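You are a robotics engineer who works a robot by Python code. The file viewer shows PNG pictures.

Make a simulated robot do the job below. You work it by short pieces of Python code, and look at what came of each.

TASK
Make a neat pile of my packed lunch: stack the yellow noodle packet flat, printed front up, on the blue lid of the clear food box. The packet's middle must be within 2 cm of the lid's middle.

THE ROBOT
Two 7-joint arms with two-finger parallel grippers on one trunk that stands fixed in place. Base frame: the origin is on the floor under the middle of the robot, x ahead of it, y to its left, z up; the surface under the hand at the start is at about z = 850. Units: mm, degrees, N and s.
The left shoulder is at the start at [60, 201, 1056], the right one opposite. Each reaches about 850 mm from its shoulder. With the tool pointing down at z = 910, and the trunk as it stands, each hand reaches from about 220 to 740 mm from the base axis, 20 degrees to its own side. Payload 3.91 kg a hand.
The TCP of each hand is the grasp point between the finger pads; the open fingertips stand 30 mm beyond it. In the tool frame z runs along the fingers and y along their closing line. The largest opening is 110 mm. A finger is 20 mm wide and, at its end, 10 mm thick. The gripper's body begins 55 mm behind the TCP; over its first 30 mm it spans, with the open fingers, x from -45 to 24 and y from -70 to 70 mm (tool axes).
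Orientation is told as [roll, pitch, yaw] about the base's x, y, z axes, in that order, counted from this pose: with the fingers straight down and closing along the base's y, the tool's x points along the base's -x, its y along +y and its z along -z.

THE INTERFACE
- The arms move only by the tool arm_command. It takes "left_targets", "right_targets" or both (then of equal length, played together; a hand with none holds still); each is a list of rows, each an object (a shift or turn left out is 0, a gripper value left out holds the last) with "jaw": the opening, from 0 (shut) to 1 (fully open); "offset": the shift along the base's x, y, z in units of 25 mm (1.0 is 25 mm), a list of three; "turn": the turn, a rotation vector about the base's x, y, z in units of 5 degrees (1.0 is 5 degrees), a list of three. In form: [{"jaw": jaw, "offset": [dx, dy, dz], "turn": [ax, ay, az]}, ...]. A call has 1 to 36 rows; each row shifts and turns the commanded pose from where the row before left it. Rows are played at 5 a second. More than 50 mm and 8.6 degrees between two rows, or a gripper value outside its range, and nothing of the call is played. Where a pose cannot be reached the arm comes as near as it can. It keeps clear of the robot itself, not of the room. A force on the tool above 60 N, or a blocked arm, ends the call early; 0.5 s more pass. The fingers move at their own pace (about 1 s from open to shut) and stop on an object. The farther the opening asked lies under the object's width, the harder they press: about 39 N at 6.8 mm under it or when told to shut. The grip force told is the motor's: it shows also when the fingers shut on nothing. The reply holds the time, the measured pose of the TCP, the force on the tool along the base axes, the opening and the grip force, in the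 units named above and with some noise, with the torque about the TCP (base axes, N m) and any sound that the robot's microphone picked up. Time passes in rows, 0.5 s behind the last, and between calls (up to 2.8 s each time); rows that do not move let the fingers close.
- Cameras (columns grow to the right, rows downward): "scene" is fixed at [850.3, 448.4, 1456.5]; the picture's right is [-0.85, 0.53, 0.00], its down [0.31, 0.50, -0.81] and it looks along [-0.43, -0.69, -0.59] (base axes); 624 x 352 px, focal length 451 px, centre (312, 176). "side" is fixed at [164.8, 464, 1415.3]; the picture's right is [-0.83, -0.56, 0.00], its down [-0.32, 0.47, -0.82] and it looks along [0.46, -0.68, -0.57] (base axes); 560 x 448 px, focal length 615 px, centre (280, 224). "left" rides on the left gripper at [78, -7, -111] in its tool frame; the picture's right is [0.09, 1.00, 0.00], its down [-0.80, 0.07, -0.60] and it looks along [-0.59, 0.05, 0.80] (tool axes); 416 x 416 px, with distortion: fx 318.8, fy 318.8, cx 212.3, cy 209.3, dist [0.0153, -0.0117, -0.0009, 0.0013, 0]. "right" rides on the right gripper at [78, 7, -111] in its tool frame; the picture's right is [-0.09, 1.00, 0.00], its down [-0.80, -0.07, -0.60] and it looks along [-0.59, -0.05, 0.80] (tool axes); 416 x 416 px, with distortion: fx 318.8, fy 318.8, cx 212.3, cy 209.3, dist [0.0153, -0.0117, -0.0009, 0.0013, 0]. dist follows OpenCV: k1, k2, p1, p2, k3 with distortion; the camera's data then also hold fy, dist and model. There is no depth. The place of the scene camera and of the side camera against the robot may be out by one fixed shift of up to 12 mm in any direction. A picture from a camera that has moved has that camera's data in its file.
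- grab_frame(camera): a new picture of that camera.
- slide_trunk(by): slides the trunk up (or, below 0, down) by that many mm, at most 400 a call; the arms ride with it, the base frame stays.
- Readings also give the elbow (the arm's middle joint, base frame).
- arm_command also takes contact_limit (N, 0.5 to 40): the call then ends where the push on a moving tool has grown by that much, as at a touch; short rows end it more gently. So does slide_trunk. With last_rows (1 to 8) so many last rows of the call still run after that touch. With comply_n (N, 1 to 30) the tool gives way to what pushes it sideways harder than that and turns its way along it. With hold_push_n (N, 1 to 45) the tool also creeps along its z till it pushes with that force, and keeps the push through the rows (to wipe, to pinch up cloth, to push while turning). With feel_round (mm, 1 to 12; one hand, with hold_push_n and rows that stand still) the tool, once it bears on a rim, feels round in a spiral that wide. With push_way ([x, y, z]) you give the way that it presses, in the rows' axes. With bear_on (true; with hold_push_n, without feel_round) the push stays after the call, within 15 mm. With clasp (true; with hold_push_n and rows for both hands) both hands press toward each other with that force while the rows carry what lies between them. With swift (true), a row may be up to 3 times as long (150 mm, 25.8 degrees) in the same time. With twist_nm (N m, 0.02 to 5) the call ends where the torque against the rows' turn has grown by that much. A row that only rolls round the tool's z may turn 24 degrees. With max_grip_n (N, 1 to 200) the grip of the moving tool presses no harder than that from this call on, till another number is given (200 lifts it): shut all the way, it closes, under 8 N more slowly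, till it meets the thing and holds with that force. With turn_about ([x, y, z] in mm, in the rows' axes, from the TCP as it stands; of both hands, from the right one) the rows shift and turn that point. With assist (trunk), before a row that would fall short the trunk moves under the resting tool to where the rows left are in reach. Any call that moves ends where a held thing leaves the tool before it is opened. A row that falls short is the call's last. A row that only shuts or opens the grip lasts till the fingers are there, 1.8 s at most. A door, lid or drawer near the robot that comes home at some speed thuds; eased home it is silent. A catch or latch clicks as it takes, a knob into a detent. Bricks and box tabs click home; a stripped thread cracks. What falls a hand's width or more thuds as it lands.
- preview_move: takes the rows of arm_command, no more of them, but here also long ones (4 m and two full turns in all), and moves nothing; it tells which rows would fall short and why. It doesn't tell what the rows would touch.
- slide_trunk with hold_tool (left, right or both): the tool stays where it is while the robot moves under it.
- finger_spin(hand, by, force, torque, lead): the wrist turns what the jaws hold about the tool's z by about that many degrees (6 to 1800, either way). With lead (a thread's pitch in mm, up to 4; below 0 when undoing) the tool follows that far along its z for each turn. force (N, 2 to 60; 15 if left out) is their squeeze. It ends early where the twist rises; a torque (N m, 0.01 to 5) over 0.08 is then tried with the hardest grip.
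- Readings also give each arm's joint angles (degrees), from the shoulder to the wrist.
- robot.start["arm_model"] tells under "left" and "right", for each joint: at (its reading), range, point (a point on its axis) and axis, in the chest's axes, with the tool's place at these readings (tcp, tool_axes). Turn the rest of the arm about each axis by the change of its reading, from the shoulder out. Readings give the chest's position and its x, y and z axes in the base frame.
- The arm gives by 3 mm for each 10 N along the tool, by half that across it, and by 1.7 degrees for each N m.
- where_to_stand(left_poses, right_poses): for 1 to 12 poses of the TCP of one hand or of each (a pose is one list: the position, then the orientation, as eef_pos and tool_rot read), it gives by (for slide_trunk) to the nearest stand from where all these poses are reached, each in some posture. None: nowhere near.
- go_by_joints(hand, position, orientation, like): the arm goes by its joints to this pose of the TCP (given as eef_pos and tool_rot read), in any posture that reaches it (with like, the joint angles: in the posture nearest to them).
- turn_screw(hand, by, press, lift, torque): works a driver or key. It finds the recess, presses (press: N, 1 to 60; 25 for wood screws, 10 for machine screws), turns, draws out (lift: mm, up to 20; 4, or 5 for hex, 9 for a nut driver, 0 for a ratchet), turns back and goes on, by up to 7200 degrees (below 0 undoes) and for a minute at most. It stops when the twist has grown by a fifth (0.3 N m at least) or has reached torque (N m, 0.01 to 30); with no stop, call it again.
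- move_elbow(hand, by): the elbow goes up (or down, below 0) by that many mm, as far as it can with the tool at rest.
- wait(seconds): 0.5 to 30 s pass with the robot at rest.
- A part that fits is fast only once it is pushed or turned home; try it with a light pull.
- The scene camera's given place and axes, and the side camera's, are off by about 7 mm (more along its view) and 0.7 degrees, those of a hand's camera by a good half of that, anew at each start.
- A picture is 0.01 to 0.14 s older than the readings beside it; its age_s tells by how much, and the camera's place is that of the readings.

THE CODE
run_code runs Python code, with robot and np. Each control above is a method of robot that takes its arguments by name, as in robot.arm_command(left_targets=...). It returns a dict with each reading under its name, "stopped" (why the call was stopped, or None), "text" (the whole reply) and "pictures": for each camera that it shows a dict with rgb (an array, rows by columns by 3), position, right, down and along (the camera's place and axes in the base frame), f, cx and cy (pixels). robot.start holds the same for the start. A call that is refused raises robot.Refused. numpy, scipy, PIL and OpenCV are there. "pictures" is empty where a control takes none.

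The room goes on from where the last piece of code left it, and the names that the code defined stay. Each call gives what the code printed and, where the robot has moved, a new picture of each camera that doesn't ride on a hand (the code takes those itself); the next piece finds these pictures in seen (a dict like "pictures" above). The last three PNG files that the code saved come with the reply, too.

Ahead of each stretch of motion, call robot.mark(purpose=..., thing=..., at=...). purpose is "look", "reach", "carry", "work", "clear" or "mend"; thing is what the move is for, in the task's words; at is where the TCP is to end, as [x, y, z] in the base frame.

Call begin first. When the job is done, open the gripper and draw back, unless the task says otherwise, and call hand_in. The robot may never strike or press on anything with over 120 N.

Request:
begin()

```text
The code runs in /workdir/runs/start0.
time_s: 0.0
left_eef_pos: [436.1, 92.8, 1120.8]
left_tool_rot: [0.0, 0.3, -0.1]
left_ft_force: [-0.7, 0.2, 0.3]
left_torque: [0.05, 0.0, -0.02]
left_opening: 110.1
left_finger_force: 0.0
left_joint angles: [-28.2, 21.6, -1.0, 86.4, -17.6, 81.8, 31.2]
left_elbow: [169.3, 255.6, 1371.6]
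right_eef_pos: [421.5, -279.6, 1175.6]
right_tool_rot: [0.0, 0.2, 0.0]
right_ft_force: [0.4, 0.0, -0.2]
right_torque: [0.01, 0.01, -0.04]
right_opening: 110.1
right_finger_force: 0.1
right_joint angles: [22.7, 9.8, 34.4, 82.2, -25.2, 93.5, 10.7]
right_elbow: [112.8, -336.1, 1359.6]
trunk travel left (down, up): [-500.0, 90.0]
chest position: [1.1, -1.3, 1055.5]
chest axes: [[1.0, -0.0002, -0.0016], [0.0002, 1.0, 0.0005], [0.0016, -0.0005, 1.0]]
at 0 s; pictures: scene, side
```

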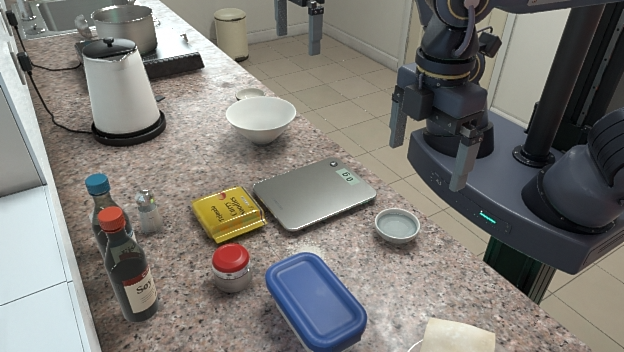

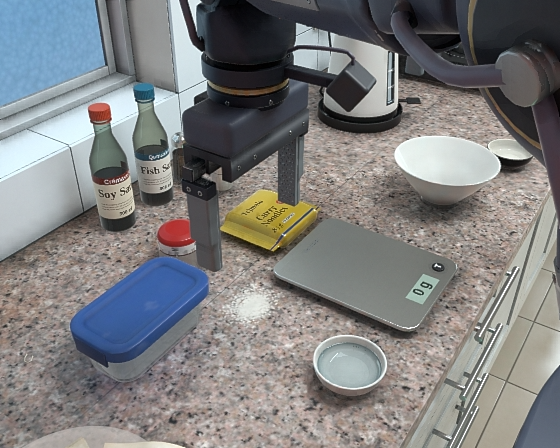

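```python
import cv2, numpy as np
from PIL import Image
print(robot.start.keys())
P={}
for c in ['scene','side','left','right']:
    r=robot.grab_frame(camera=c)
    P[c]=r['pictures'][c]
    print(c,{k:v for k,v in P[c].items() if k!='rgb'})
def save(p,name,box=None,s=3):
    im=Image.fromarray(np.asarray(p['rgb']).astype(np.uint8))
    if box: im=im.crop(box)
    im=im.resize((int(im.width*s),int(im.height*s)),Image.LANCZOS); im.save(name)
save(P['left'],'left.png',s=2)
save(P['scene'],'scene.png',(170,150,410,352),s=5)
save(P['side'],'side.png',(50,170,350,400),s=4)
```

```text
dict_keys(['stopped', 'text', 'time_s', 'left_eef_pos', 'left_tool_rot', 'left_ft_force', 'left_torque', 'left_opening', 'left_finger_force', 'left_joint angles', 'left_elbow', 'right_eef_pos', 'right_tool_rot', 'right_ft_force', 'right_torque', 'right_opening', 'right_finger_force', 'right_joint angles', 'right_elbow', 'trunk travel left (down, up)', 'chest position', 'chest axes', 'pictures', 'arm_model'])
scene {'position': array([ 850.3,  448.4, 1456.5]), 'right': array([-0.8495,  0.5275,  0.    ]), 'down': array([ 0.3117,  0.5019, -0.8068]), 'along': array([-0.4256, -0.6854, -0.5908]), 'f': 450.6, 'cx': 312.0, 'cy': 176.0, 'age_s': 0.066}
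side {'position': array([ 164.8,  464. , 1415.3]), 'right': array([-0.8314, -0.5556,  0.    ]), 'down': array([-0.3154,  0.472 , -0.8233]), 'along': array([ 0.4574, -0.6845, -0.5677]), 'f': 615.4, 'cx': 280.0, 'cy': 224.0, 'age_s': 0.038}
left {'position': array([ 357.3,   87.6, 1233. ]), 'right': array([-8.730e-02,  9.962e-01,  2.000e-04]), 'down': array([0.8026, 0.0703, 0.5924]), 'along': array([ 0.5901,  0.0519, -0.8057]), 'f': 318.8, 'cx': 212.3, 'cy': 209.3, 'fy': 318.8, 'dist': array([ 0.0153, -0.0117, -0.0009,  0.0013,  0.    ]), 'model': 'radial', 'age_s': 0.045}
right {'position': array([ 343. , -272.2, 1284. ]), 'right': array([8.780e-02, 9.962e-01, 7.000e-04]), 'down': array([ 0.8019, -0.071 ,  0.5932]), 'along': array([ 0.591 , -0.0515, -0.805 ]), 'f': 318.8, 'cx': 212.3, 'cy': 209.3, 'fy': 318.8, 'dist': array([ 0.0153, -0.0117, -0.0009,  0.0013,  0.    ]), 'model': 'radial', 'age_s': 0.053}
at 0 s; pictures: left.png, scene.png, side.png
```

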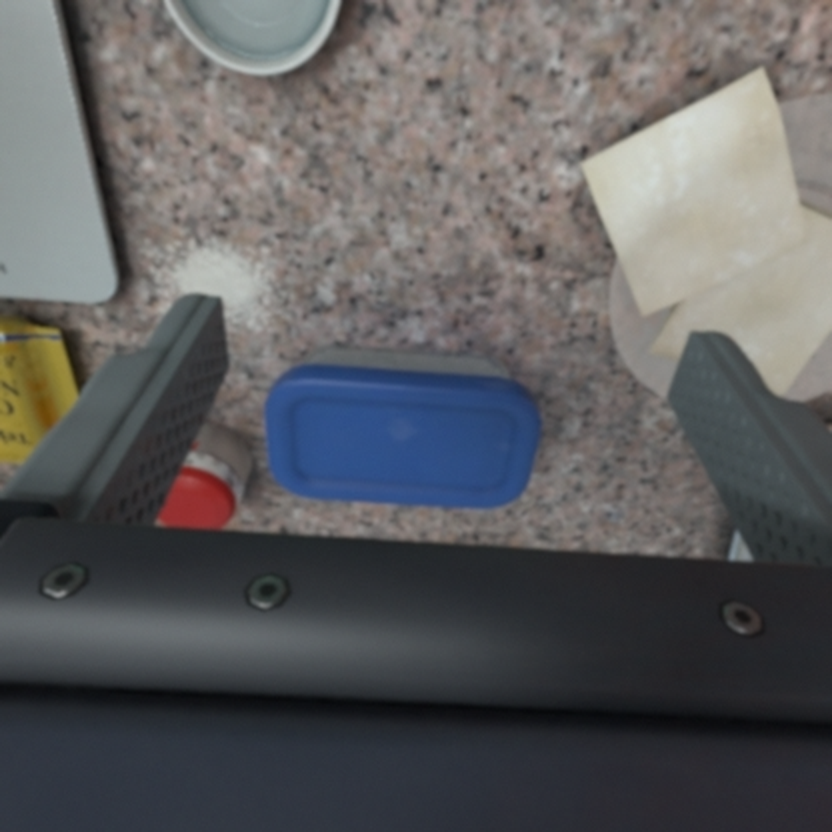

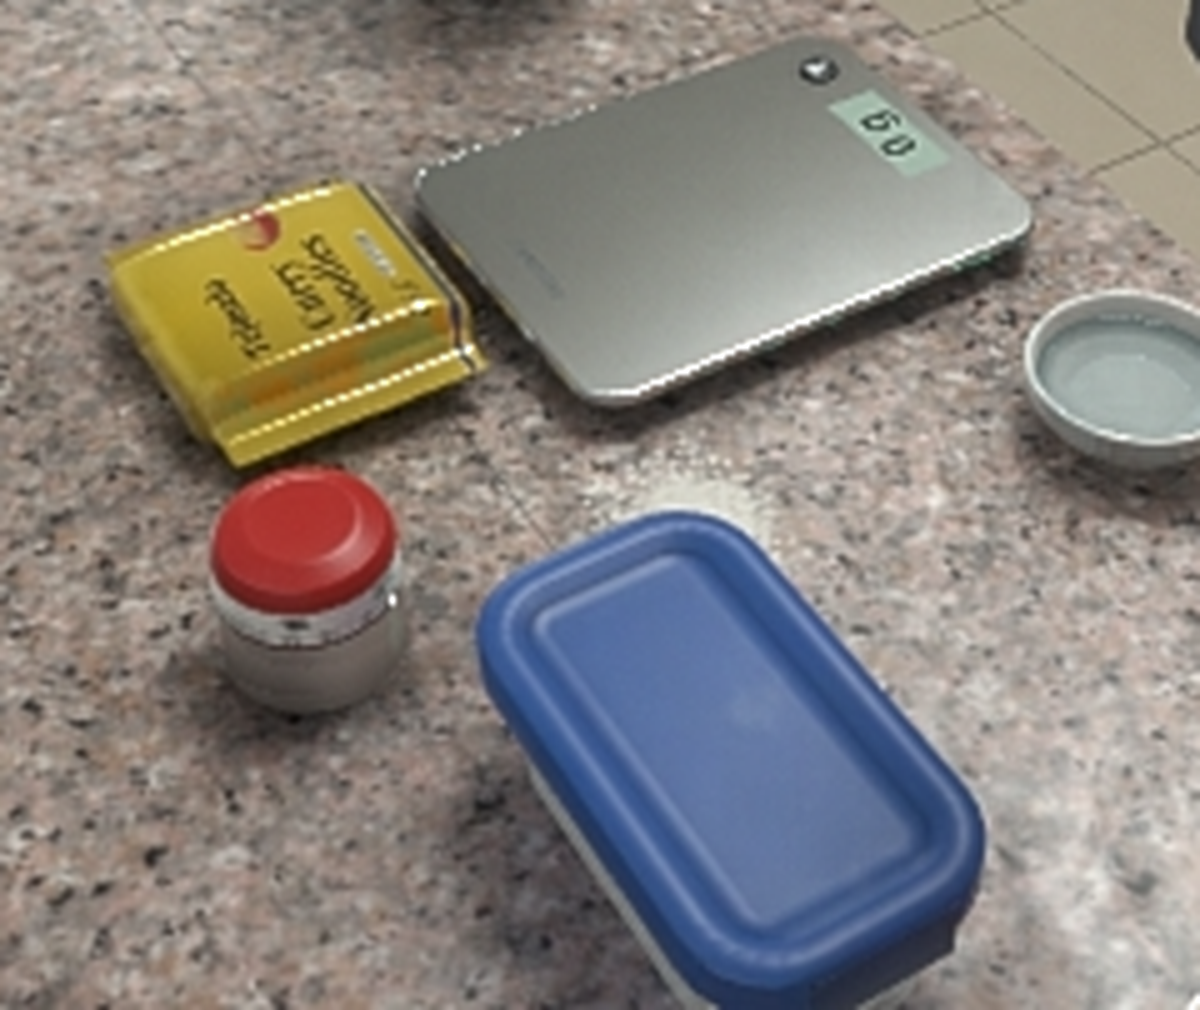

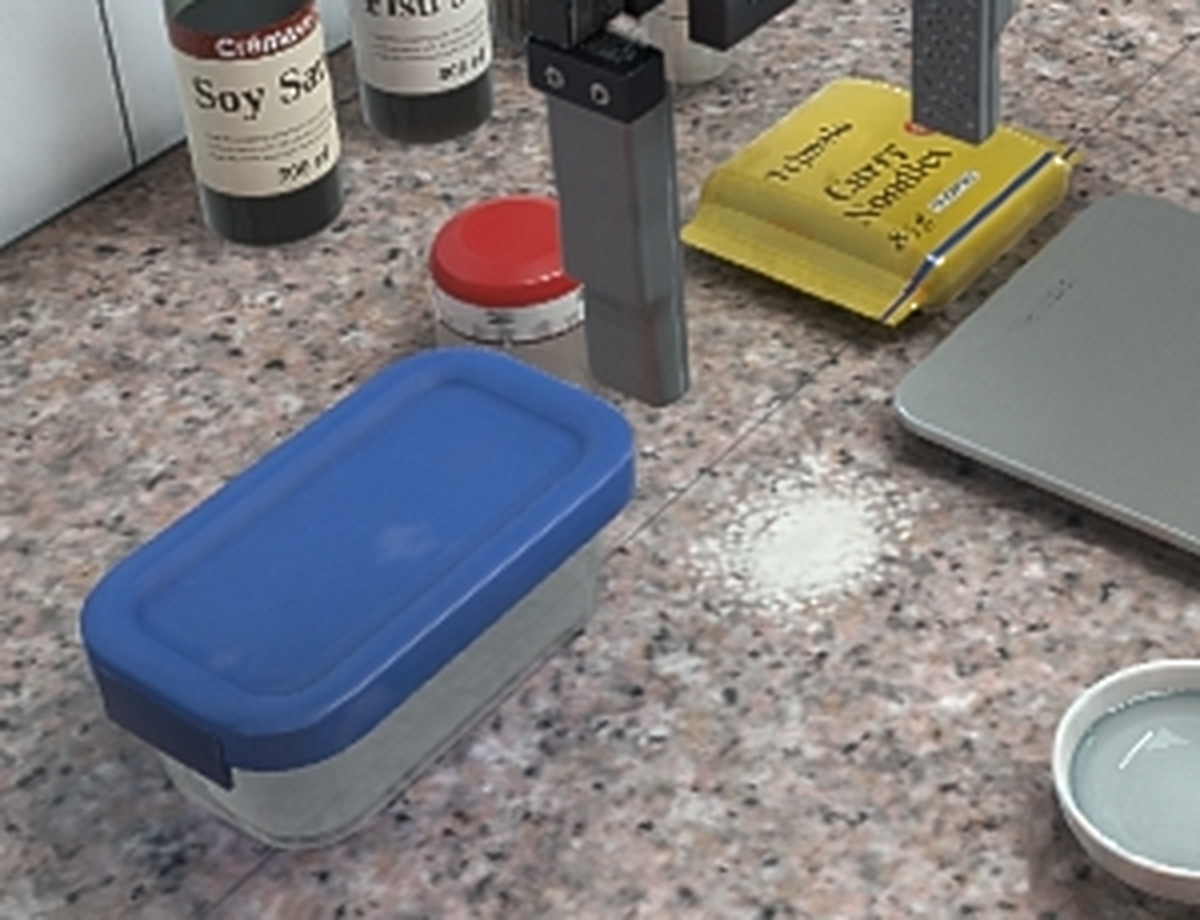

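```python
save(P['right'],'right.png',s=2)
save(P['scene'],'scene.png',(180,175,280,255),s=12)
save(P['side'],'side.png',(210,180,330,260),s=10)
def ray(p,uv):
    u,v=uv
    if 'dist' in p:
        K=np.array([[p['f'],0,p['cx']],[0,p.get('fy',p['f']),p['cy']],[0,0,1]])
        x,y=cv2.undistortPoints(np.array([[[u,v]]],float),K,np.array(p['dist'],float))[0,0]
    else:
        x=(u-p['cx'])/p['f']; y=(v-p['cy'])/p['f']
    d=p['right']*x+p['down']*y+p['along']
    return np.array(p['position'],float),d/np.linalg.norm(d)
def onz(p,uv,z):
    o,d=ray(p,uv); return o+d*(z-o[2])/d[2]
def tri(*obs):
    A=np.zeros((3,3));b=np.zeros(3);R=[]
    for p,uv in obs:
        o,d=ray(p,uv);M=np.eye(3)-np.outer(d,d);A+=M;b+=M@o;R.append((o,M))
    X=np.linalg.solve(A,b)
    return X.round(1),[round(float(np.linalg.norm(M@(X-o))),1) for o,M in R]
def proj(p,X):
    X=np.atleast_2d(np.array(X,float))-p['position']
    c=np.stack([X@p['right'],X@p['down'],X@p['along']],1)
    if 'dist' in p:
        K=np.array([[p['f'],0,p['cx']],[0,p.get('fy',p['f']),p['cy']],[0,0,1]])
        return cv2.projectPoints(c,np.zeros(3),np.zeros(3),K,np.array(p['dist'],float))[0][:,0]
    return np.stack([p['cx']+p['f']*c[:,0]/c[:,2],p['cy']+p['f']*c[:,1]/c[:,2]],1)
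sc=lambda u,v:(170+u/5,150+v/5)
sd=lambda u,v:(50+u/4,170+v/4)
lf=lambda u,v:(u/2,v/2)
print('lid smudge',tri((P['scene'],sc(760,712)),(P['side'],sd(403,541)),(P['left'],lf(401,428))))
print('flour',tri((P['side'],sd(810,540)),(P['left'],lf(212,280))))
print('pk corner near scale +y',tri((P['scene'],sc(487,366)),(P['side'],sd(893,325))))
print('pk corner far +y',tri((P['scene'],sc(238,467)),(P['side'],sd(682,238))))
print('pk corner near -y',tri((P['scene'],sc(355,182)),(P['side'],sd(1082,152))))
print('red top',tri((P['scene'],sc(303,518)),(P['side'],sd(510,240))))
```

```text
lid smudge (array([602.3,  88.7, 915.6]), [7.7, 1.6, 6.3])
flour (array([539.1, -31.7, 854.5]), [1.4, 1.4])
pk corner near scale +y (array([ 581.1, -145.2,  863.3]), [5.7, 5.7])
pk corner far +y (array([ 683.4, -147.3,  861.3]), [5.2, 5.2])
pk corner near -y (array([ 577.6, -275.3,  869.1]), [3.7, 3.7])
red top (array([688.8, -60.6, 911.1]), [7.2, 7.2])
at 0 s; pictures: right.png, scene.png, side.png
```

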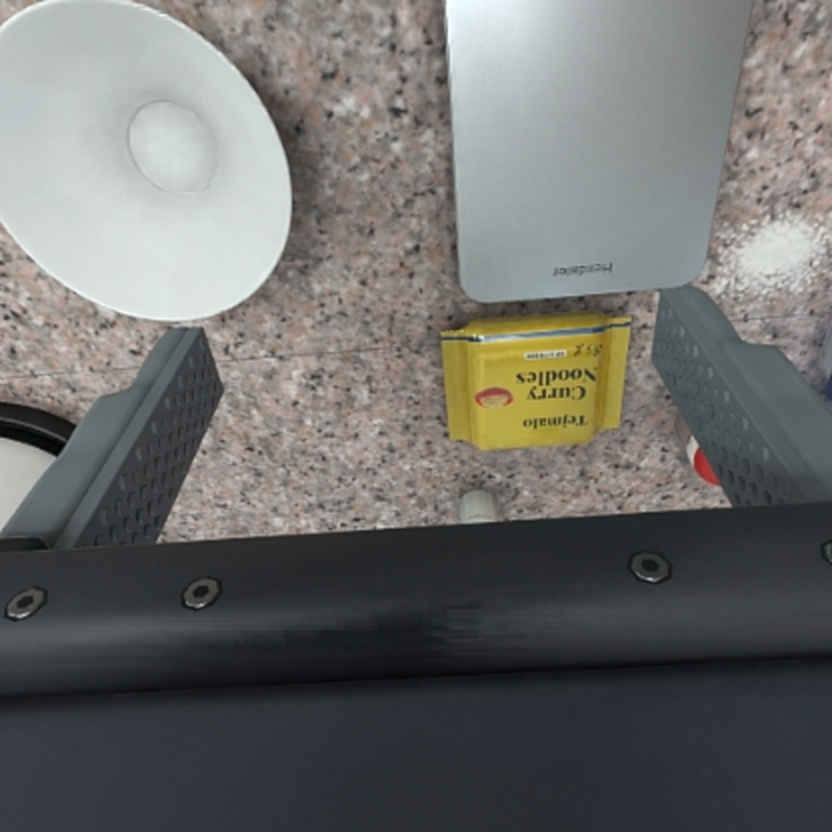

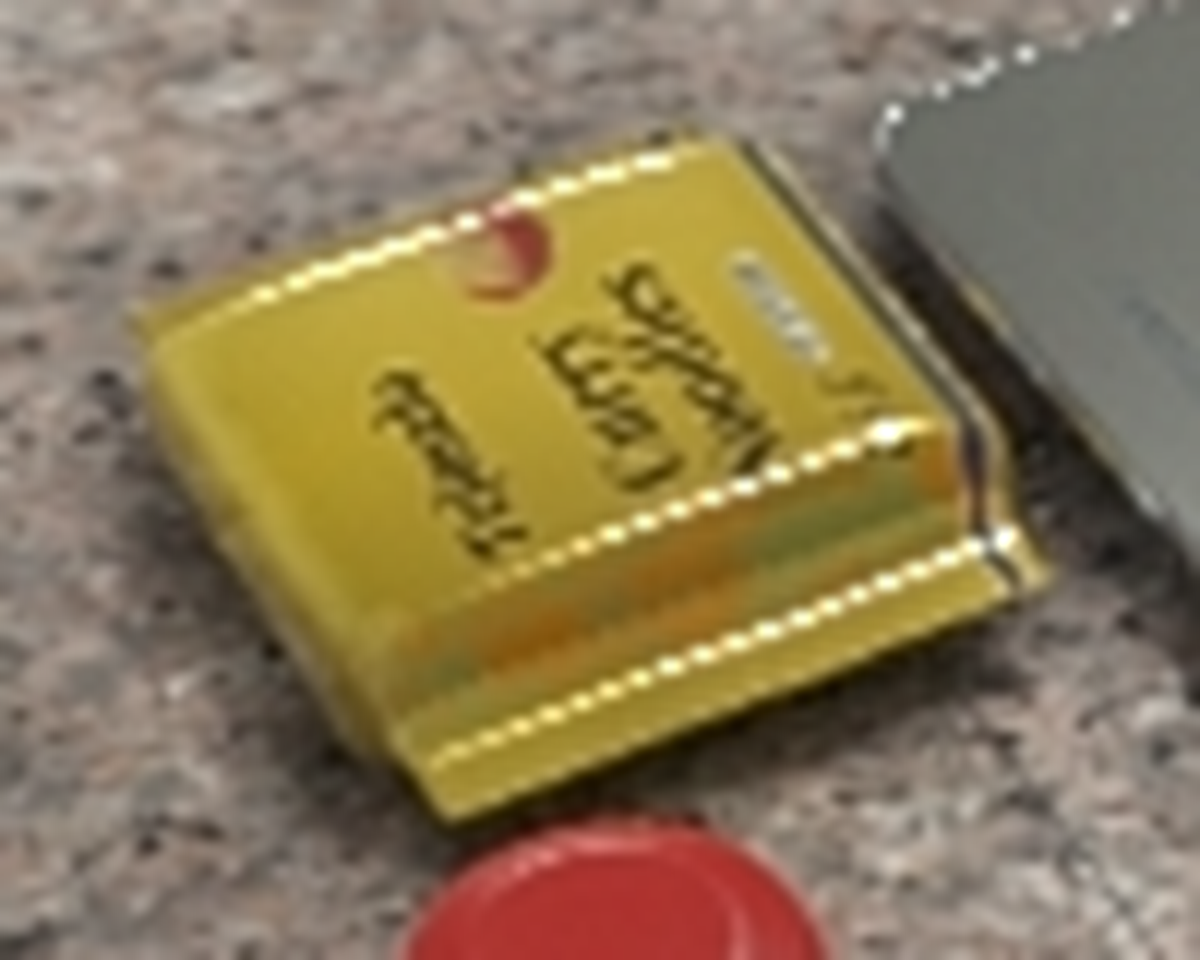

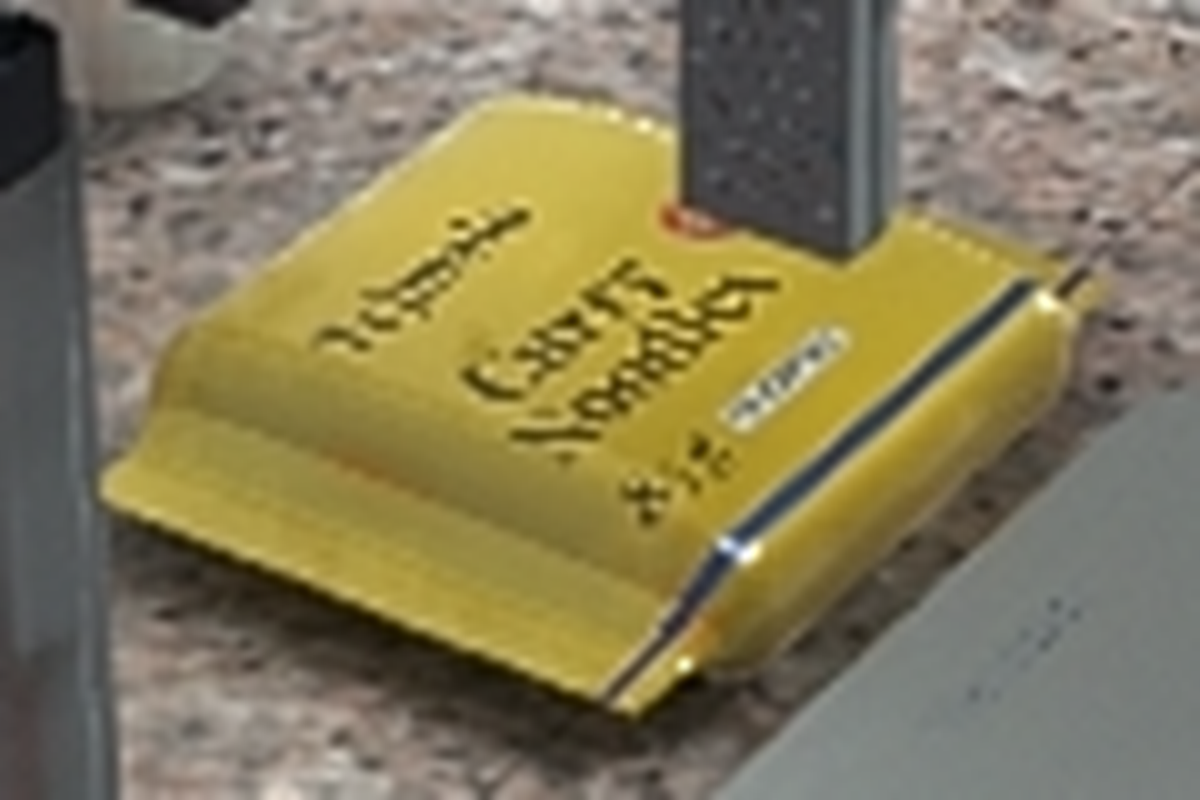

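```python
def avg(c,n=8):
    ims=[];pos=[]
    for i in range(n):
        p=robot.grab_frame(camera=c)['pictures'][c]; ims.append(np.asarray(p['rgb']).astype(np.float32)); pos.append(np.r_[p['position'],p['right'],p['down'],p['along']])
    m=np.mean(pos,0)
    q=dict(p); q['rgb']=np.mean(ims,0); q['position']=m[:3]; q['right']=m[3:6]; q['down']=m[6:9]; q['along']=m[9:]
    return q
A={c:avg(c) for c in ['scene','side','left','right']}
def ortho(p,z,x0=400,x1=800,y0=-400,y1=250,s=1.5):
    # picture: right = -y, up = +x
    xs=np.arange(x1,x0,-1/s); ys=np.arange(y1,y0,-1/s)
    Y,X=np.meshgrid(ys,xs)
    uv=proj(p,np.stack([X.ravel(),Y.ravel(),np.full(X.size,z)],1)).astype(np.float32)
    return np.clip(cv2.remap(np.asarray(p['rgb']).astype(np.float32),uv[:,0].reshape(X.shape),uv[:,1].reshape(X.shape),cv2.INTER_CUBIC),0,255).astype(np.uint8)
O={c:ortho(A[c],850) for c in A}
Image.fromarray(np.vstack([np.hstack([O['scene'],O['side']]),np.hstack([O['left'],O['right']])])).save('o.png')
save(A['right'],'right.png',(205,130,335,270),s=8)
save(A['left'],'left.png',(120,160,290,270),s=7)
```

```text
at 0 s; pictures: o.png, right.png, left.png
```

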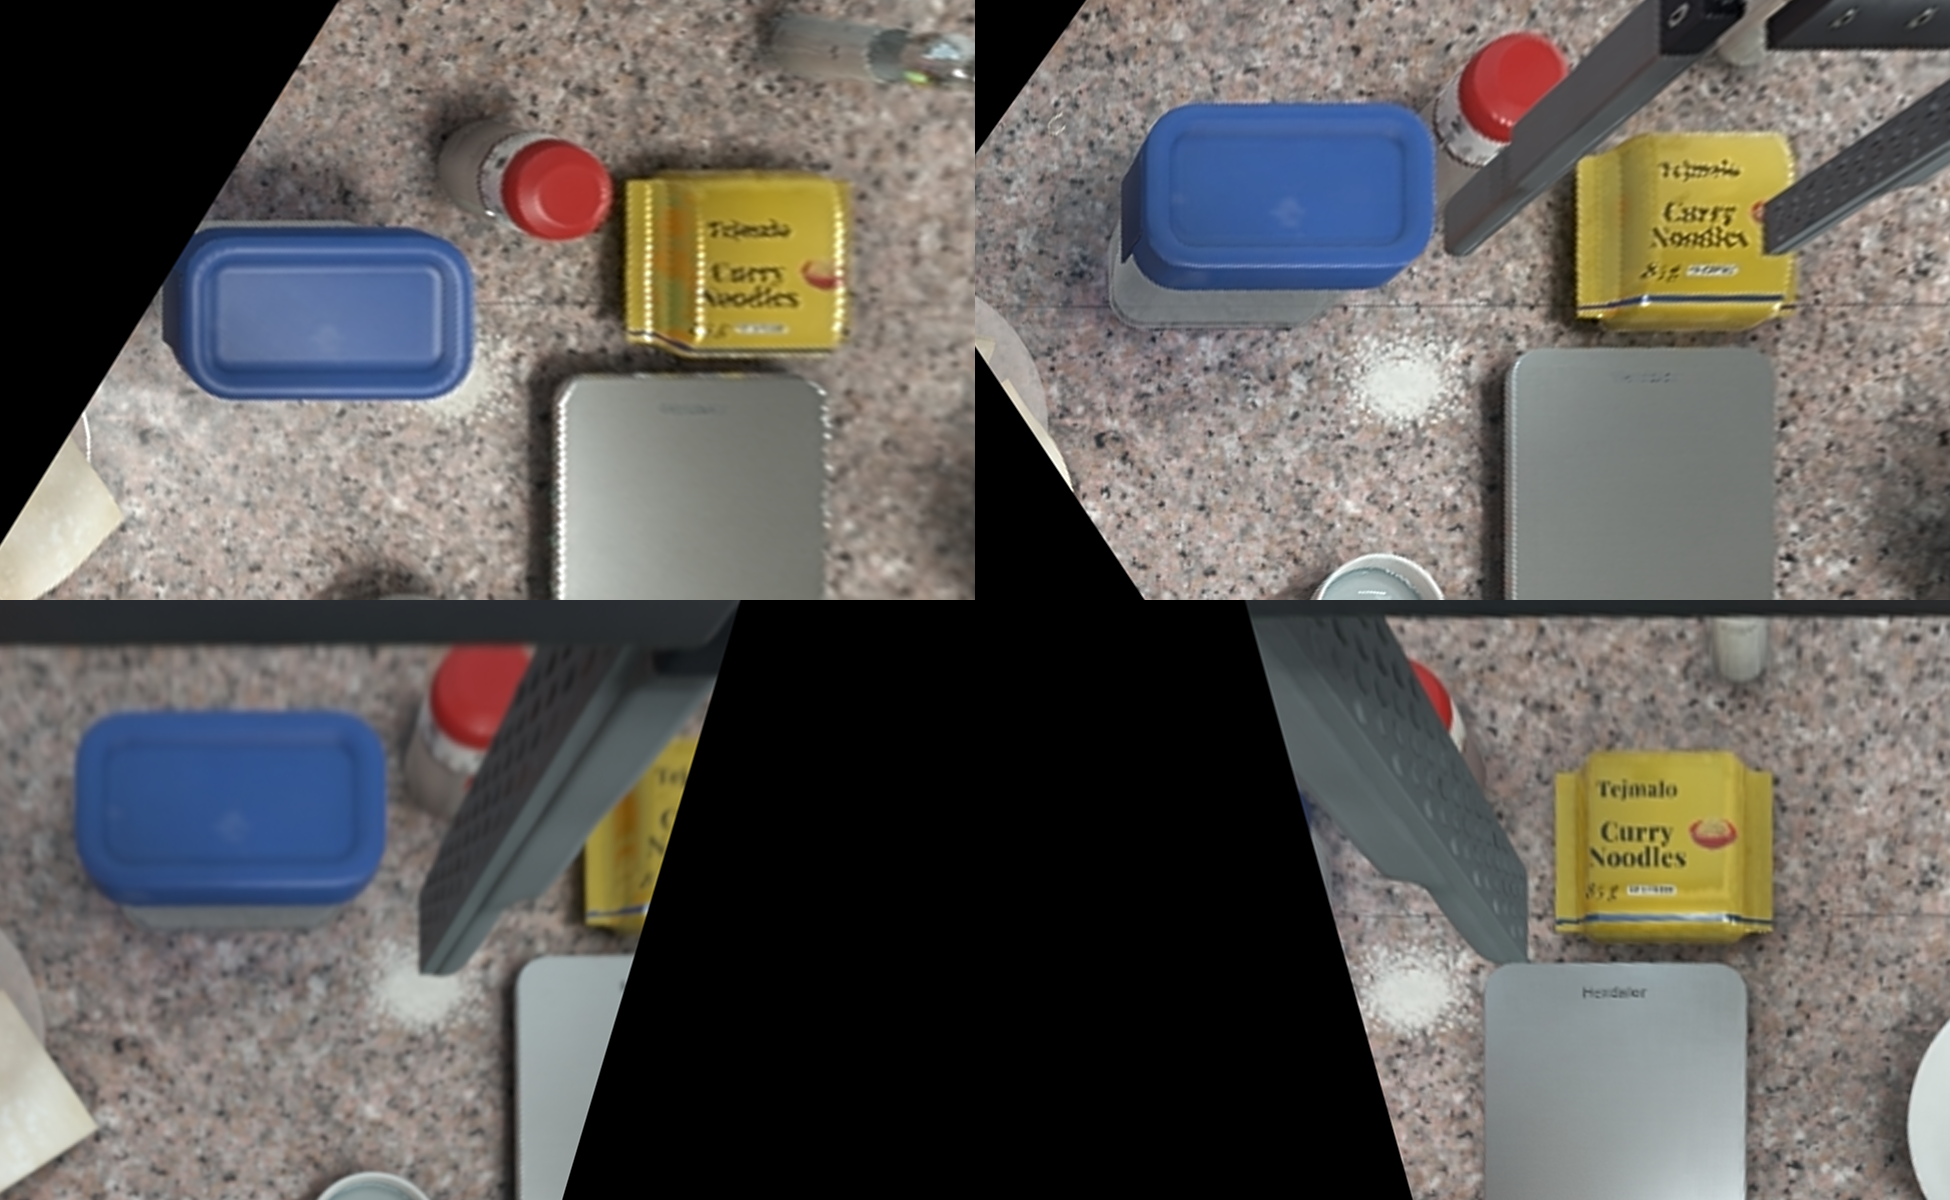

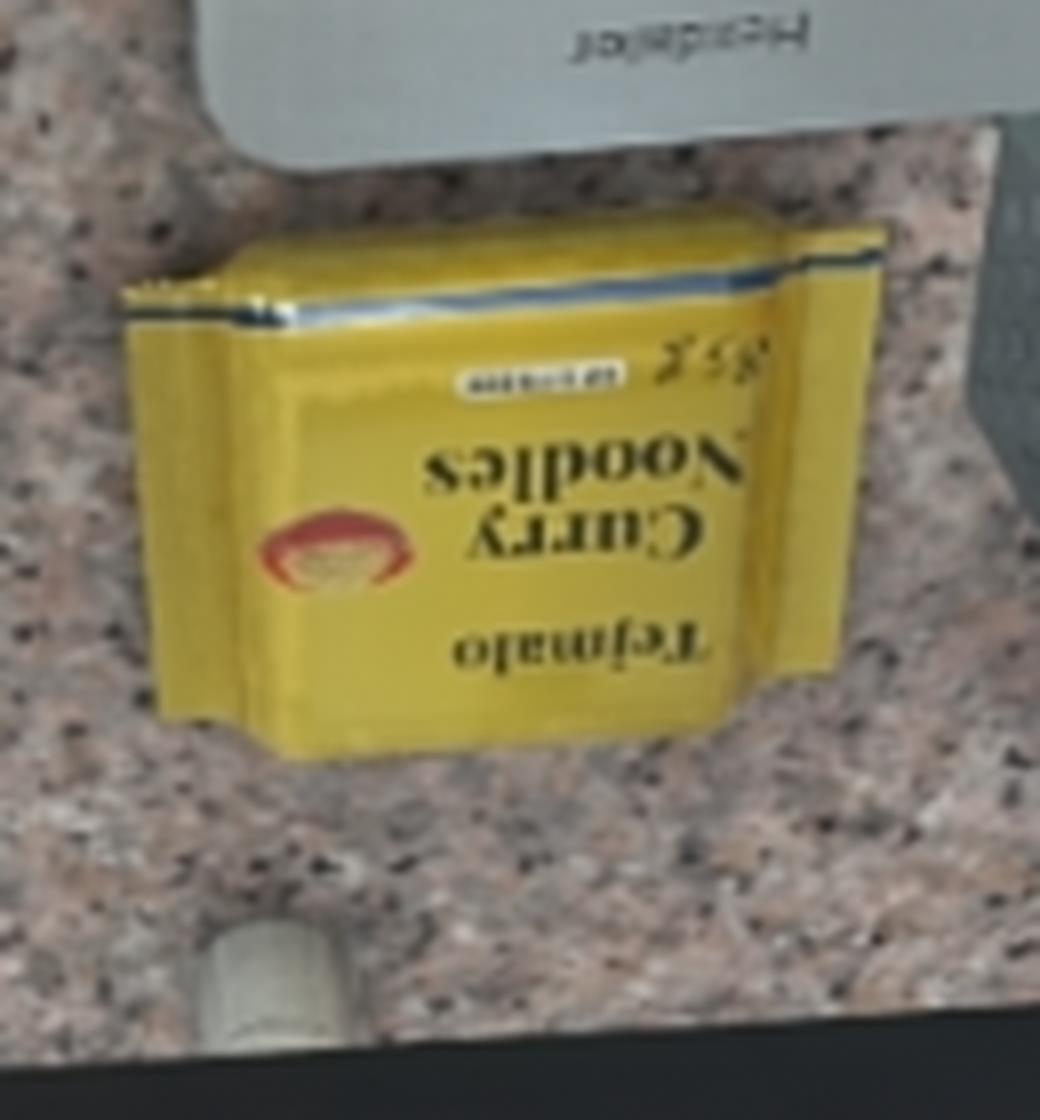

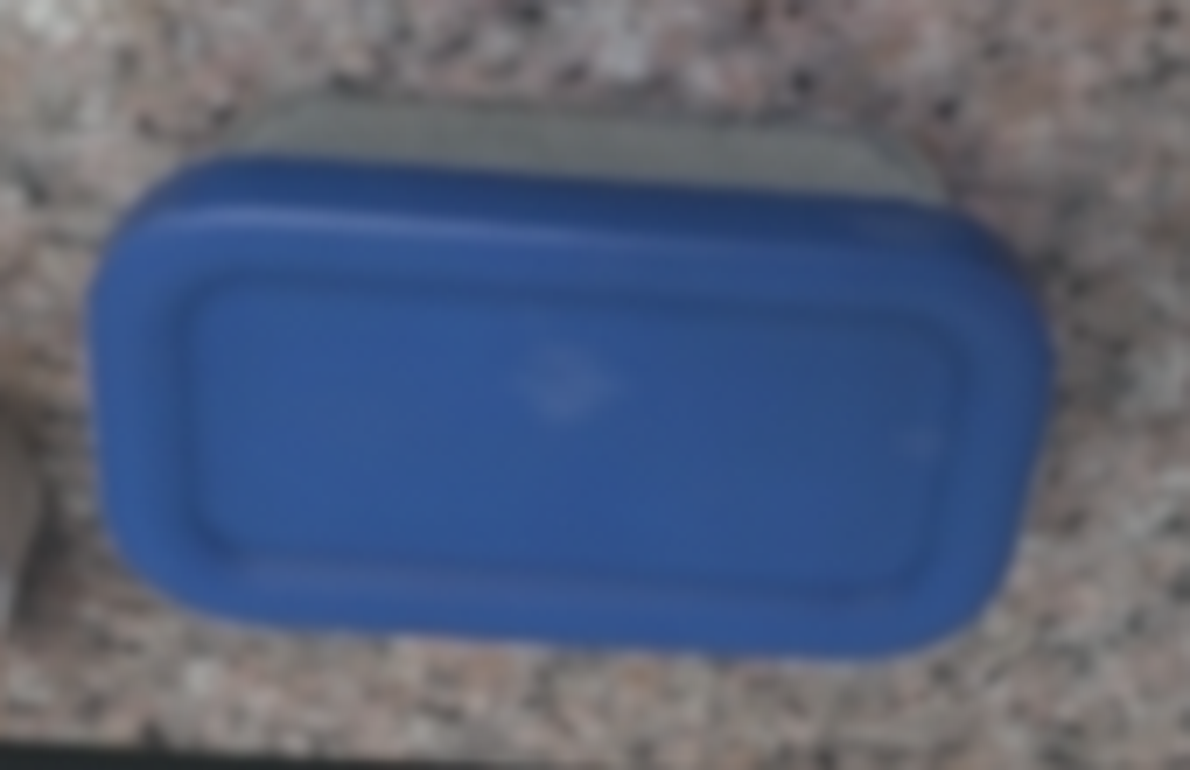

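```python
from scipy.optimize import least_squares
from scipy.spatial.transform import Rotation as Rot
def gray(im):
    g=cv2.cvtColor(im,cv2.COLOR_RGB2GRAY).astype(np.float32)
    return cv2.GaussianBlur(g,(0,0),1.5)-cv2.GaussianBlur(g,(0,0),8)
def matches(pa,pb,z=850,x0=300,x1=820,y0=-520,y1=320,s=1.5,w=24,sr=24,step=24,thr=0.72):
    oa=ortho(pa,z,x0,x1,y0,y1,s); ob=ortho(pb,z,x0,x1,y0,y1,s)
    ga=gray(oa);gb=gray(ob); out=[]
    for i in range(w+sr,ga.shape[0]-w-sr,step):
        for j in range(w+sr,ga.shape[1]-w-sr,step):
            ta=oa[i-w:i+w+1,j-w:j+w+1].astype(float)
            if ta.max(2).min()<8: continue
            m=ta.mean((0,1))
            if not(m[0]>m[2]+2 and m[0]-m[2]<35 and m[0]>m[1]+2): continue
            t=ga[i-w:i+w+1,j-w:j+w+1]
            if t.std()<4: continue
            r=cv2.matchTemplate(gb[i-w-sr:i+w+sr+1,j-w-sr:j+w+sr+1],t,cv2.TM_CCOEFF_NORMED)
            a,b=np.unravel_index(r.argmax(),r.shape)
            if r[a,b]<thr or a in(0,2*sr) or b in (0,2*sr): continue
            da=0.5*(r[a-1,b]-r[a+1,b])/(r[a-1,b]-2*r[a,b]+r[a+1,b]); db=0.5*(r[a,b-1]-r[a,b+1])/(r[a,b-1]-2*r[a,b]+r[a,b+1])
            Xa=[x1-i/s,y1-j/s,z]; Xb=[x1-(i+a-sr+da)/s,y1-(j+b-sr+db)/s,z]
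            out.append((proj(pa,Xa)[0],proj(pb,Xb)[0],np.array(Xa),np.array(Xb)))
    return out
names=['scene','side','left','right']
M={}
for i,a in enumerate(names):
    for b in names[i+1:]:
        M[a,b]=matches(A[a],A[b]); 
        d=np.array([m[3]-m[2] for m in M[a,b]])
        print(a,b,len(d),np.median(d,0).round(1) if len(d) else '')
def adj(p,v):
    q=dict(p);R=Rot.from_rotvec(np.radians(v[3:6])).as_matrix()
    q['position']=p['position']+v[:3]
    for k in['right','down','along']: q[k]=R@p[k]
    return q
def rays(p,uv):
    uv=np.array(uv,float).reshape(-1,2)
    if 'dist' in p:
        K=np.array([[p['f'],0,p['cx']],[0,p.get('fy',p['f']),p['cy']],[0,0,1]])
        xy=cv2.undistortPoints(uv[:,None],K,np.array(p['dist'],float))[:,0]
    else: xy=(uv-[p['cx'],p['cy']])/p['f']
    return xy[:,:1]*p['right']+xy[:,1:]*p['down']+p['along']
def onzs(p,uv,z):
    d=rays(p,uv); return p['position']+d*((z-p['position'][2])/d[:,2:])
def res(v):
    C={n:adj(A[n],v[6*i:6*i+6]) for i,n in enumerate(names)}; z=850+v[24]; r=[]
    for (a,b),m in M.items():
        if len(m)<4: continue
        e=(onzs(C[a],[k[0] for k in m],z)-onzs(C[b],[k[1] for k in m],z))[:,:2].ravel()/0.6
        r.append(np.sign(e)*np.sqrt(np.log1p(e*e)))
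    for i,n in enumerate(names):
        sp,sr=(7,0.5) if i<2 else (2.5,0.25)
        r.append(v[6*i:6*i+3]/sp); r.append(v[6*i+3:6*i+6]/sr)
    r.append([v[24]/3])
    return np.concatenate(r)
sol=least_squares(res,np.zeros(25)); v=sol.x
print(v[:24].reshape(4,6).round(2),v[24])
C={n:adj(A[n],v[6*i:6*i+6]) for i,n in enumerate(names)}; Z0=850+v[24]
for (a,b),m in M.items():
    if len(m)>=4:
        e=(onzs(C[a],[k[0] for k in m],Z0)-onzs(C[b],[k[1] for k in m],Z0))[:,:2]
        print(a,b,np.median(np.abs(e),0).round(2))
```

```text
scene side 125 [-2.2 14.   0. ]
scene left 4 [12.3 11.4  0. ]
scene right 64 [-10.8  11.6   0. ]
side left 186 [-3.1  4.   0. ]
side right 162 [-6.7 -3.8  0. ]
left right 16 [-2.3 -9.5  0. ]
[[-2.75  4.55 -3.38  0.53  0.53 -0.07]
 [-1.48 -0.85 -1.46 -0.13  0.23 -0.  ]
 [ 0.8  -2.2  -2.62 -0.33  0.2  -0.28]
 [-0.26  1.72  3.47  0.1  -0.03  0.25]] -0.3225822599028555
scene side [0.05 0.07]
scene left [19.94  5.72]
scene right [0.05 0.09]
side left [0.04 0.04]
side right [0.06 0.08]
left right [0.02 0.1 ]
at 0 s; pictures: none, as the robot has not moved
```

```python
M.pop(('scene','left'))
sol=least_squares(res,v); v=sol.x
C={n:adj(A[n],v[6*i:6*i+6]) for i,n in enumerate(names)}; Z0=850+v[24]
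print(v[:24].reshape(4,6).round(2),Z0)
# crops: pixel centre convention
def cr(x0,y0,s): return lambda u,w:(x0+(u+.5)/s-.5,y0+(w+.5)/s-.5)
sc2=cr(180,175,12); sd2=cr(210,180,10); rt=cr(205,130,8); lf2=cr(120,160,7)
print('seal near +y',tri((C['scene'],sc2(1050,580)),(C['side'],sd2(635,716)),(C['right'],rt(888,228))))
print('seal far +y',tri((C['scene'],sc2(450,828)),(C['side'],sd2(100,490)),(C['right'],rt(836,672))))
print('seal near -y',tri((C['side'],sd2(1112,290)),(C['right'],rt(120,290))))
print('seal far -y',tri((C['scene'],sc2(130,315)),(C['right'],rt(160,720))))
print('label',tri((C['scene'],sc2(778,310)),(C['side'],sd2(785,380)),(C['right'],rt(540,380))))
print('logo',tri((C['scene'],sc2(450,462)),(C['side'],sd2(422,280)),(C['right'],rt(582,648))))
print('scale logo',tri((C['scene'],sc(540,272)),(C['side'],sd2(1025,650)),(C['right'],rt(690,38))))
print('lid smudge',tri((C['scene'],sc(760,712)),(C['side'],sd(403,541)),(C['left'],lf2(570,385))))
print('lid smudge2',tri((C['side'],sd(226,659)),(C['left'],lf2(918,443))))
def grid(p,z,x0,x1,y0,y1,s,stp=10):
    o=ortho(p,z,x0,x1,y0,y1,s).copy(); o2=o.copy()
    for x in range(int(np.ceil(x0/stp))*stp,int(x1)+1,stp):
        i=int(round((x1-x)*s)); cv2.line(o2,(0,i),(o.shape[1],i),(0,255,255),1)
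    for y in range(int(np.ceil(y0/stp))*stp,int(y1)+1,stp):
        j=int(round((y1-y)*s)); cv2.line(o2,(j,0),(j,o.shape[0]),(0,255,255),1)
    o=cv2.addWeighted(o,.7,o2,.3,0)
    for x in range(int(np.ceil(x0/stp))*stp,int(x1)+1,stp*2):
        cv2.putText(o,str(x),(0,int((x1-x)*s)+4),0,.4,(255,255,255),1)
    for y in range(int(np.ceil(y0/stp))*stp,int(y1)+1,stp*2):
        cv2.putText(o,str(y),(int((y1-y)*s)-14,12),0,.4,(255,255,255),1)
    return o
Image.fromarray(np.hstack([grid(C[c],864,530,710,-300,-120,3.6) for c in['scene','side','right']])).save('o.png')
Image.fromarray(np.hstack([grid(C[c],916,540,690,-20,200,3) for c in['scene','side','left']])).save('o2.png')
```

```text
[[-2.58  4.57 -3.24  0.54  0.53 -0.08]
 [-1.48 -0.77 -1.44 -0.13  0.23 -0.01]
 [ 0.78 -2.17 -2.65 -0.34  0.19 -0.29]
 [-0.27  1.69  3.51  0.1  -0.03  0.24]] 849.6256368536345
seal near +y (array([ 573.5, -136.5,  864.1]), [0.3, 0.4, 0.2])
seal far +y (array([ 676.1, -136.5,  863.6]), [1.4, 1.8, 1.0])
seal near -y (array([ 575.2, -278.1,  861.9]), [0.2, 0.2])
seal far -y (array([ 676.8, -276.6,  864.4]), [0.2, 0.2])
label (array([ 589.8, -201.9,  881.2]), [0.2, 0.2, 0.4])
logo (array([ 651.5, -192.1,  882.6]), [0.4, 0.4, 0.3])
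scale logo (array([ 530.6, -175.1,  867.5]), [2.9, 2.2, 1.1])
lid smudge (array([597. ,  89.9, 913.7]), [1.6, 0.9, 0.8])
lid smudge2 (array([604.9, 152.9, 913.5]), [0.5, 0.5])
at 0 s; pictures: o.png, o2.png
```

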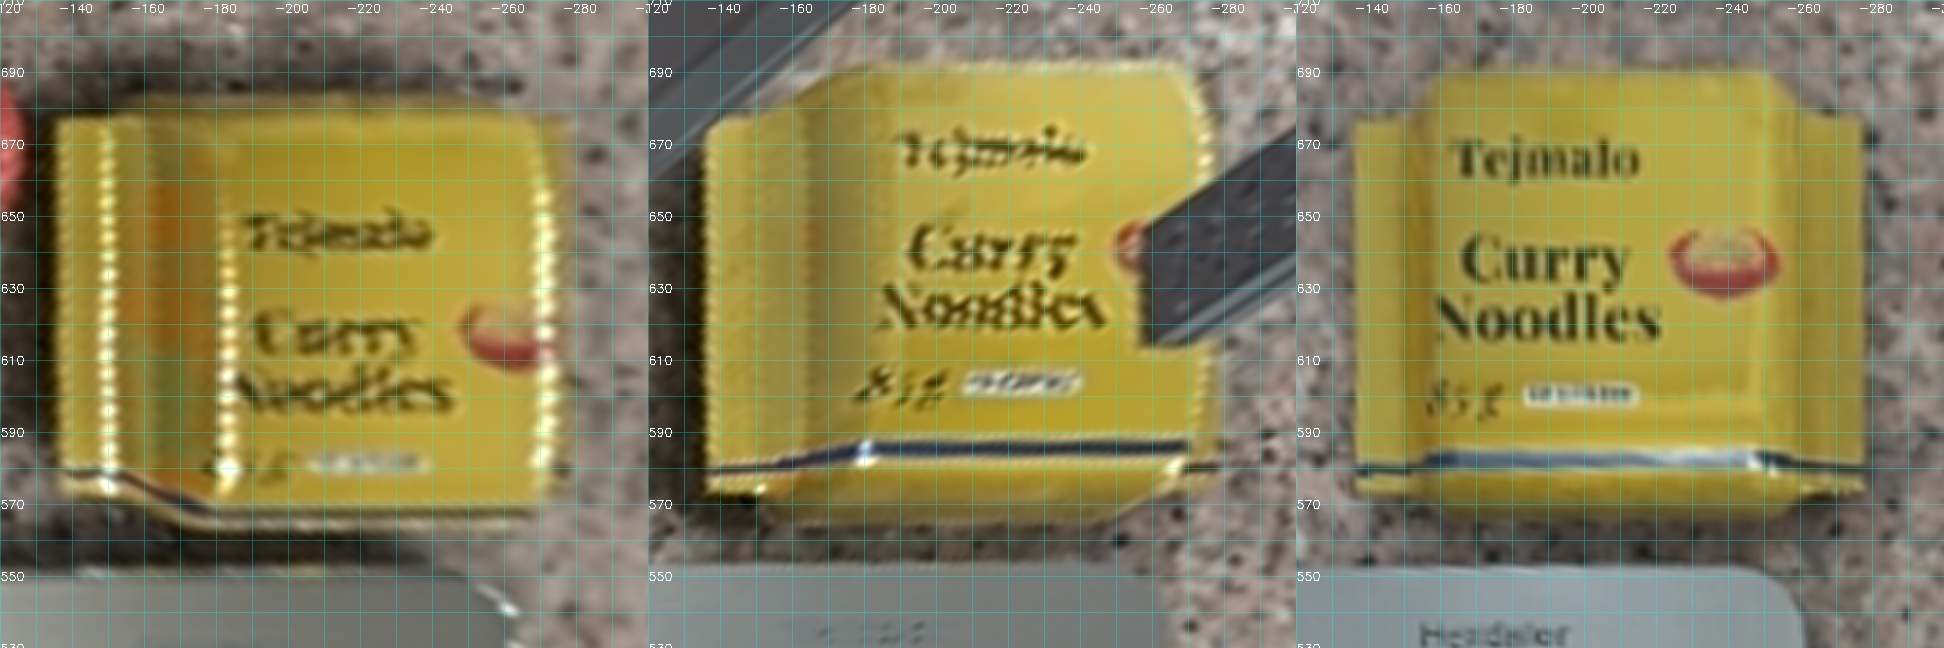

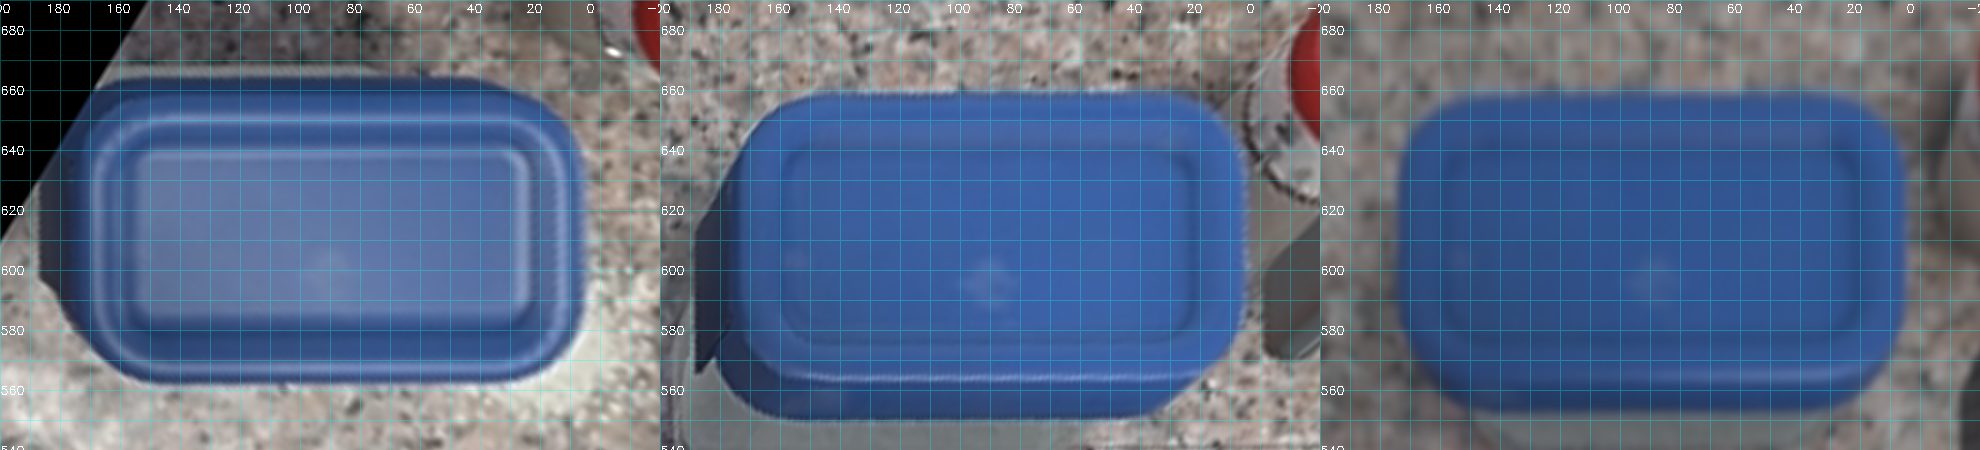

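```python
print(robot.start['arm_model']['right'])
for yaw in (90,-90):
    rows=[{'offset':[(625-421.5)/25,(-207+279.6)/25,(960-1175.6)/25],'turn':[0,0,yaw/5]},
          {'offset':[0,0,-72/25]},{'offset':[0,0,110/25]},{'offset':[-15/25,295/25,0]},{'offset':[0,0,-44/25]},{'offset':[0,0,90/25]}]
    r=robot.preview_move(right_targets=rows); print(yaw,r['text'])
for nm,a,b in [('soy cap',(111,215),(99,108)),('fish cap',(97,180),(144,87))]:
    print(nm,tri((C['scene'],a),(C['side'],b)))
print('red',tri((C['scene'],sc(303,518)),(C['side'],sd(510,240))))
print('shaker',onz(C['scene'],(150,228),850),onz(C['right'],rt(275,960),855))
```

```text
{'at': [22.75, 9.83, 34.35, 82.22, -25.2, 93.46, 10.73], 'range': [[-129.0, 129.0], [-84.0, 118.0], [-147.0, 147.0], [2.0, 152.0], [-164.0, 164.0], [-115.0, 115.0], [-172.0, 172.0]], 'point': [[58.6, -145.8, -150.8], [58.3, -200.9, 0.4], [74.1, -241.4, 92.0], [111.0, -335.9, 305.8], [209.0, -317.4, 312.0], [417.0, -278.1, 325.2], [417.2, -278.1, 255.2]], 'axis': [[0.0015, 0.3425, -0.9395], [0.3862, 0.8665, 0.3164], [0.156, -0.3994, 0.9034], [-0.1942, 0.8843, 0.4245], [0.9807, 0.1854, 0.0625], [-0.1857, 0.9826, -0.0004], [0.0022, 0.0, -1.0]], 'slides': [False, False, False, False, False, False, False], 'tcp': [417.5, -278.1, 120.2], 'tool_axes': [[-1.0, 0.0005, -0.0022], [0.0005, 1.0, 0.0], [0.0022, 0.0, -1.0]]}
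90 right hand would fall short: row 6 (row 6: the arm would meet the other arm; short by 32.0 mm and 0.0 degrees; the last pose is in reach with the trunk moved by 50.0 mm; with assist the robot looks for a place from which the rows are in reach)
-90 right hand would fall short: row 6 (row 6: the arm would meet the other arm; short by 23.0 mm and 0.0 degrees; the last pose is in reach with the trunk moved by 50.0 mm; with assist the robot looks for a place from which the rows are in reach)
soy cap (array([ 831.4,  -73.9, 1049.3]), [0.4, 0.4])
fish cap (array([ 831.5, -164.9, 1050. ]), [0.9, 0.9])
red (array([680.6, -53.8, 909.5]), [1.5, 1.5])
shaker [ 767.66006478 -254.93369182  850.        ] [ 757.61223673 -254.58583229  855.        ]
at 0 s; pictures: scene, side
```

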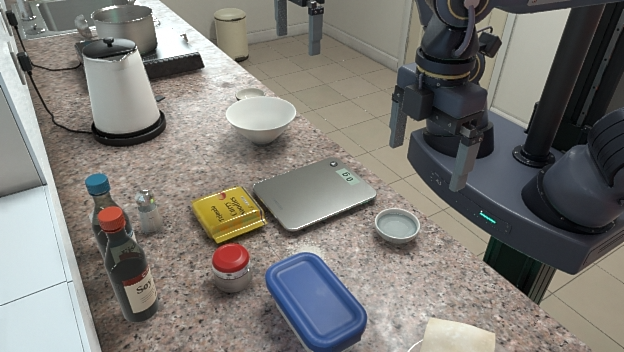

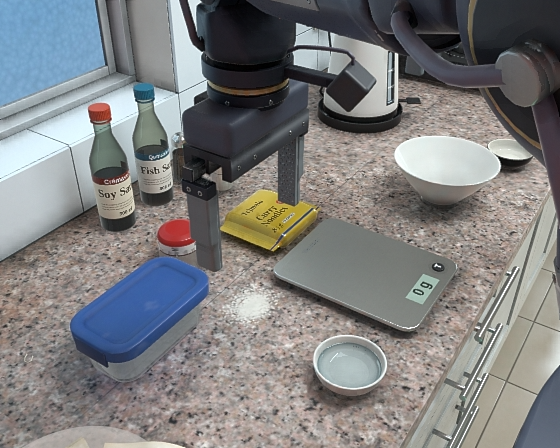

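```python
def path_rows(pts,n,turn=(0,0,0),jaw=None,turn_end=1.0,ease=True):
    # Bezier through control points, eased along its length
    pts=np.array(pts,float); t=np.linspace(0,1,400)
    from math import comb
    k=len(pts)-1
    B=sum(comb(k,i)*((1-t)**(k-i)*t**i)[:,None]*pts[i] for i in range(k+1))
    L=np.r_[0,np.cumsum(np.linalg.norm(np.diff(B,axis=0),axis=1))]
    def prof(u):
        u=np.clip(u,0,1); return 0.35*u+0.65*(u*u*(3-2*u)) if ease else u
    u=np.linspace(0,1,n+1); s=prof(u)*L[-1]
    X=np.stack([np.interp(s,L,B[:,i]) for i in range(3)],1)
    a=prof(u/turn_end); rows=[]
    for i in range(n):
        r={'offset':((X[i+1]-X[i])/25).tolist(),'turn':(np.array(turn)*(a[i+1]-a[i])/5).tolist()}
        if jaw is not None: r['jaw']=jaw
        rows.append(r)
    return rows
def show(r):
    for k in ['stopped','time_s','right_eef_pos','right_tool_rot','right_ft_force','right_torque','right_opening','right_finger_force','right_joint angles','right_elbow','chest position']: print(k,r.get(k))
p0=np.array(robot.start['right_eef_pos']); hov=np.array([625.5,-207.3,935.])
R0=Rot.from_euler('xyz',[0,0.2,0],degrees=True); R1=Rot.from_euler('xyz',[0,0,90.2],degrees=True)
tv=(R1*R0.inv()).as_rotvec(degrees=True)
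rows=path_rows([p0,[560,-225,1130],[625.5,-207.3,1040],hov],16,turn=tv,jaw=1.0,turn_end=0.9)
print(max(np.linalg.norm(r['turn'])*5 for r in rows),max(np.linalg.norm(r['offset'])*25 for r in rows))
print(robot.preview_move(right_targets=rows)['text'])
robot.mark(purpose='reach',thing='yellow noodle packet',at=hov.tolist())
r=robot.arm_command(right_targets=rows); show(r)
H={c:avg(c) for c in names}
save(H['right'],'right.png',s=2.5)
```

```text
8.279248270771703 28.7695082073842
every row is in reach
stopped None
time_s 4.3
right_eef_pos [622.9, -206.7, 932.6]
right_tool_rot [0.1, -0.3, 90.1]
right_ft_force [-0.4, 0.2, -0.6]
right_torque [0.02, -0.01, 0.02]
right_opening 110.1
right_finger_force 0.1
right_joint angles [14.7, 58.6, 38.1, 58.9, -52.7, 79.5, -66.3]
right_elbow [339.5, -329.7, 1197.1]
chest position [2.4, -0.8, 1055.3]
at 4 s; pictures: scene, side, right.png
```

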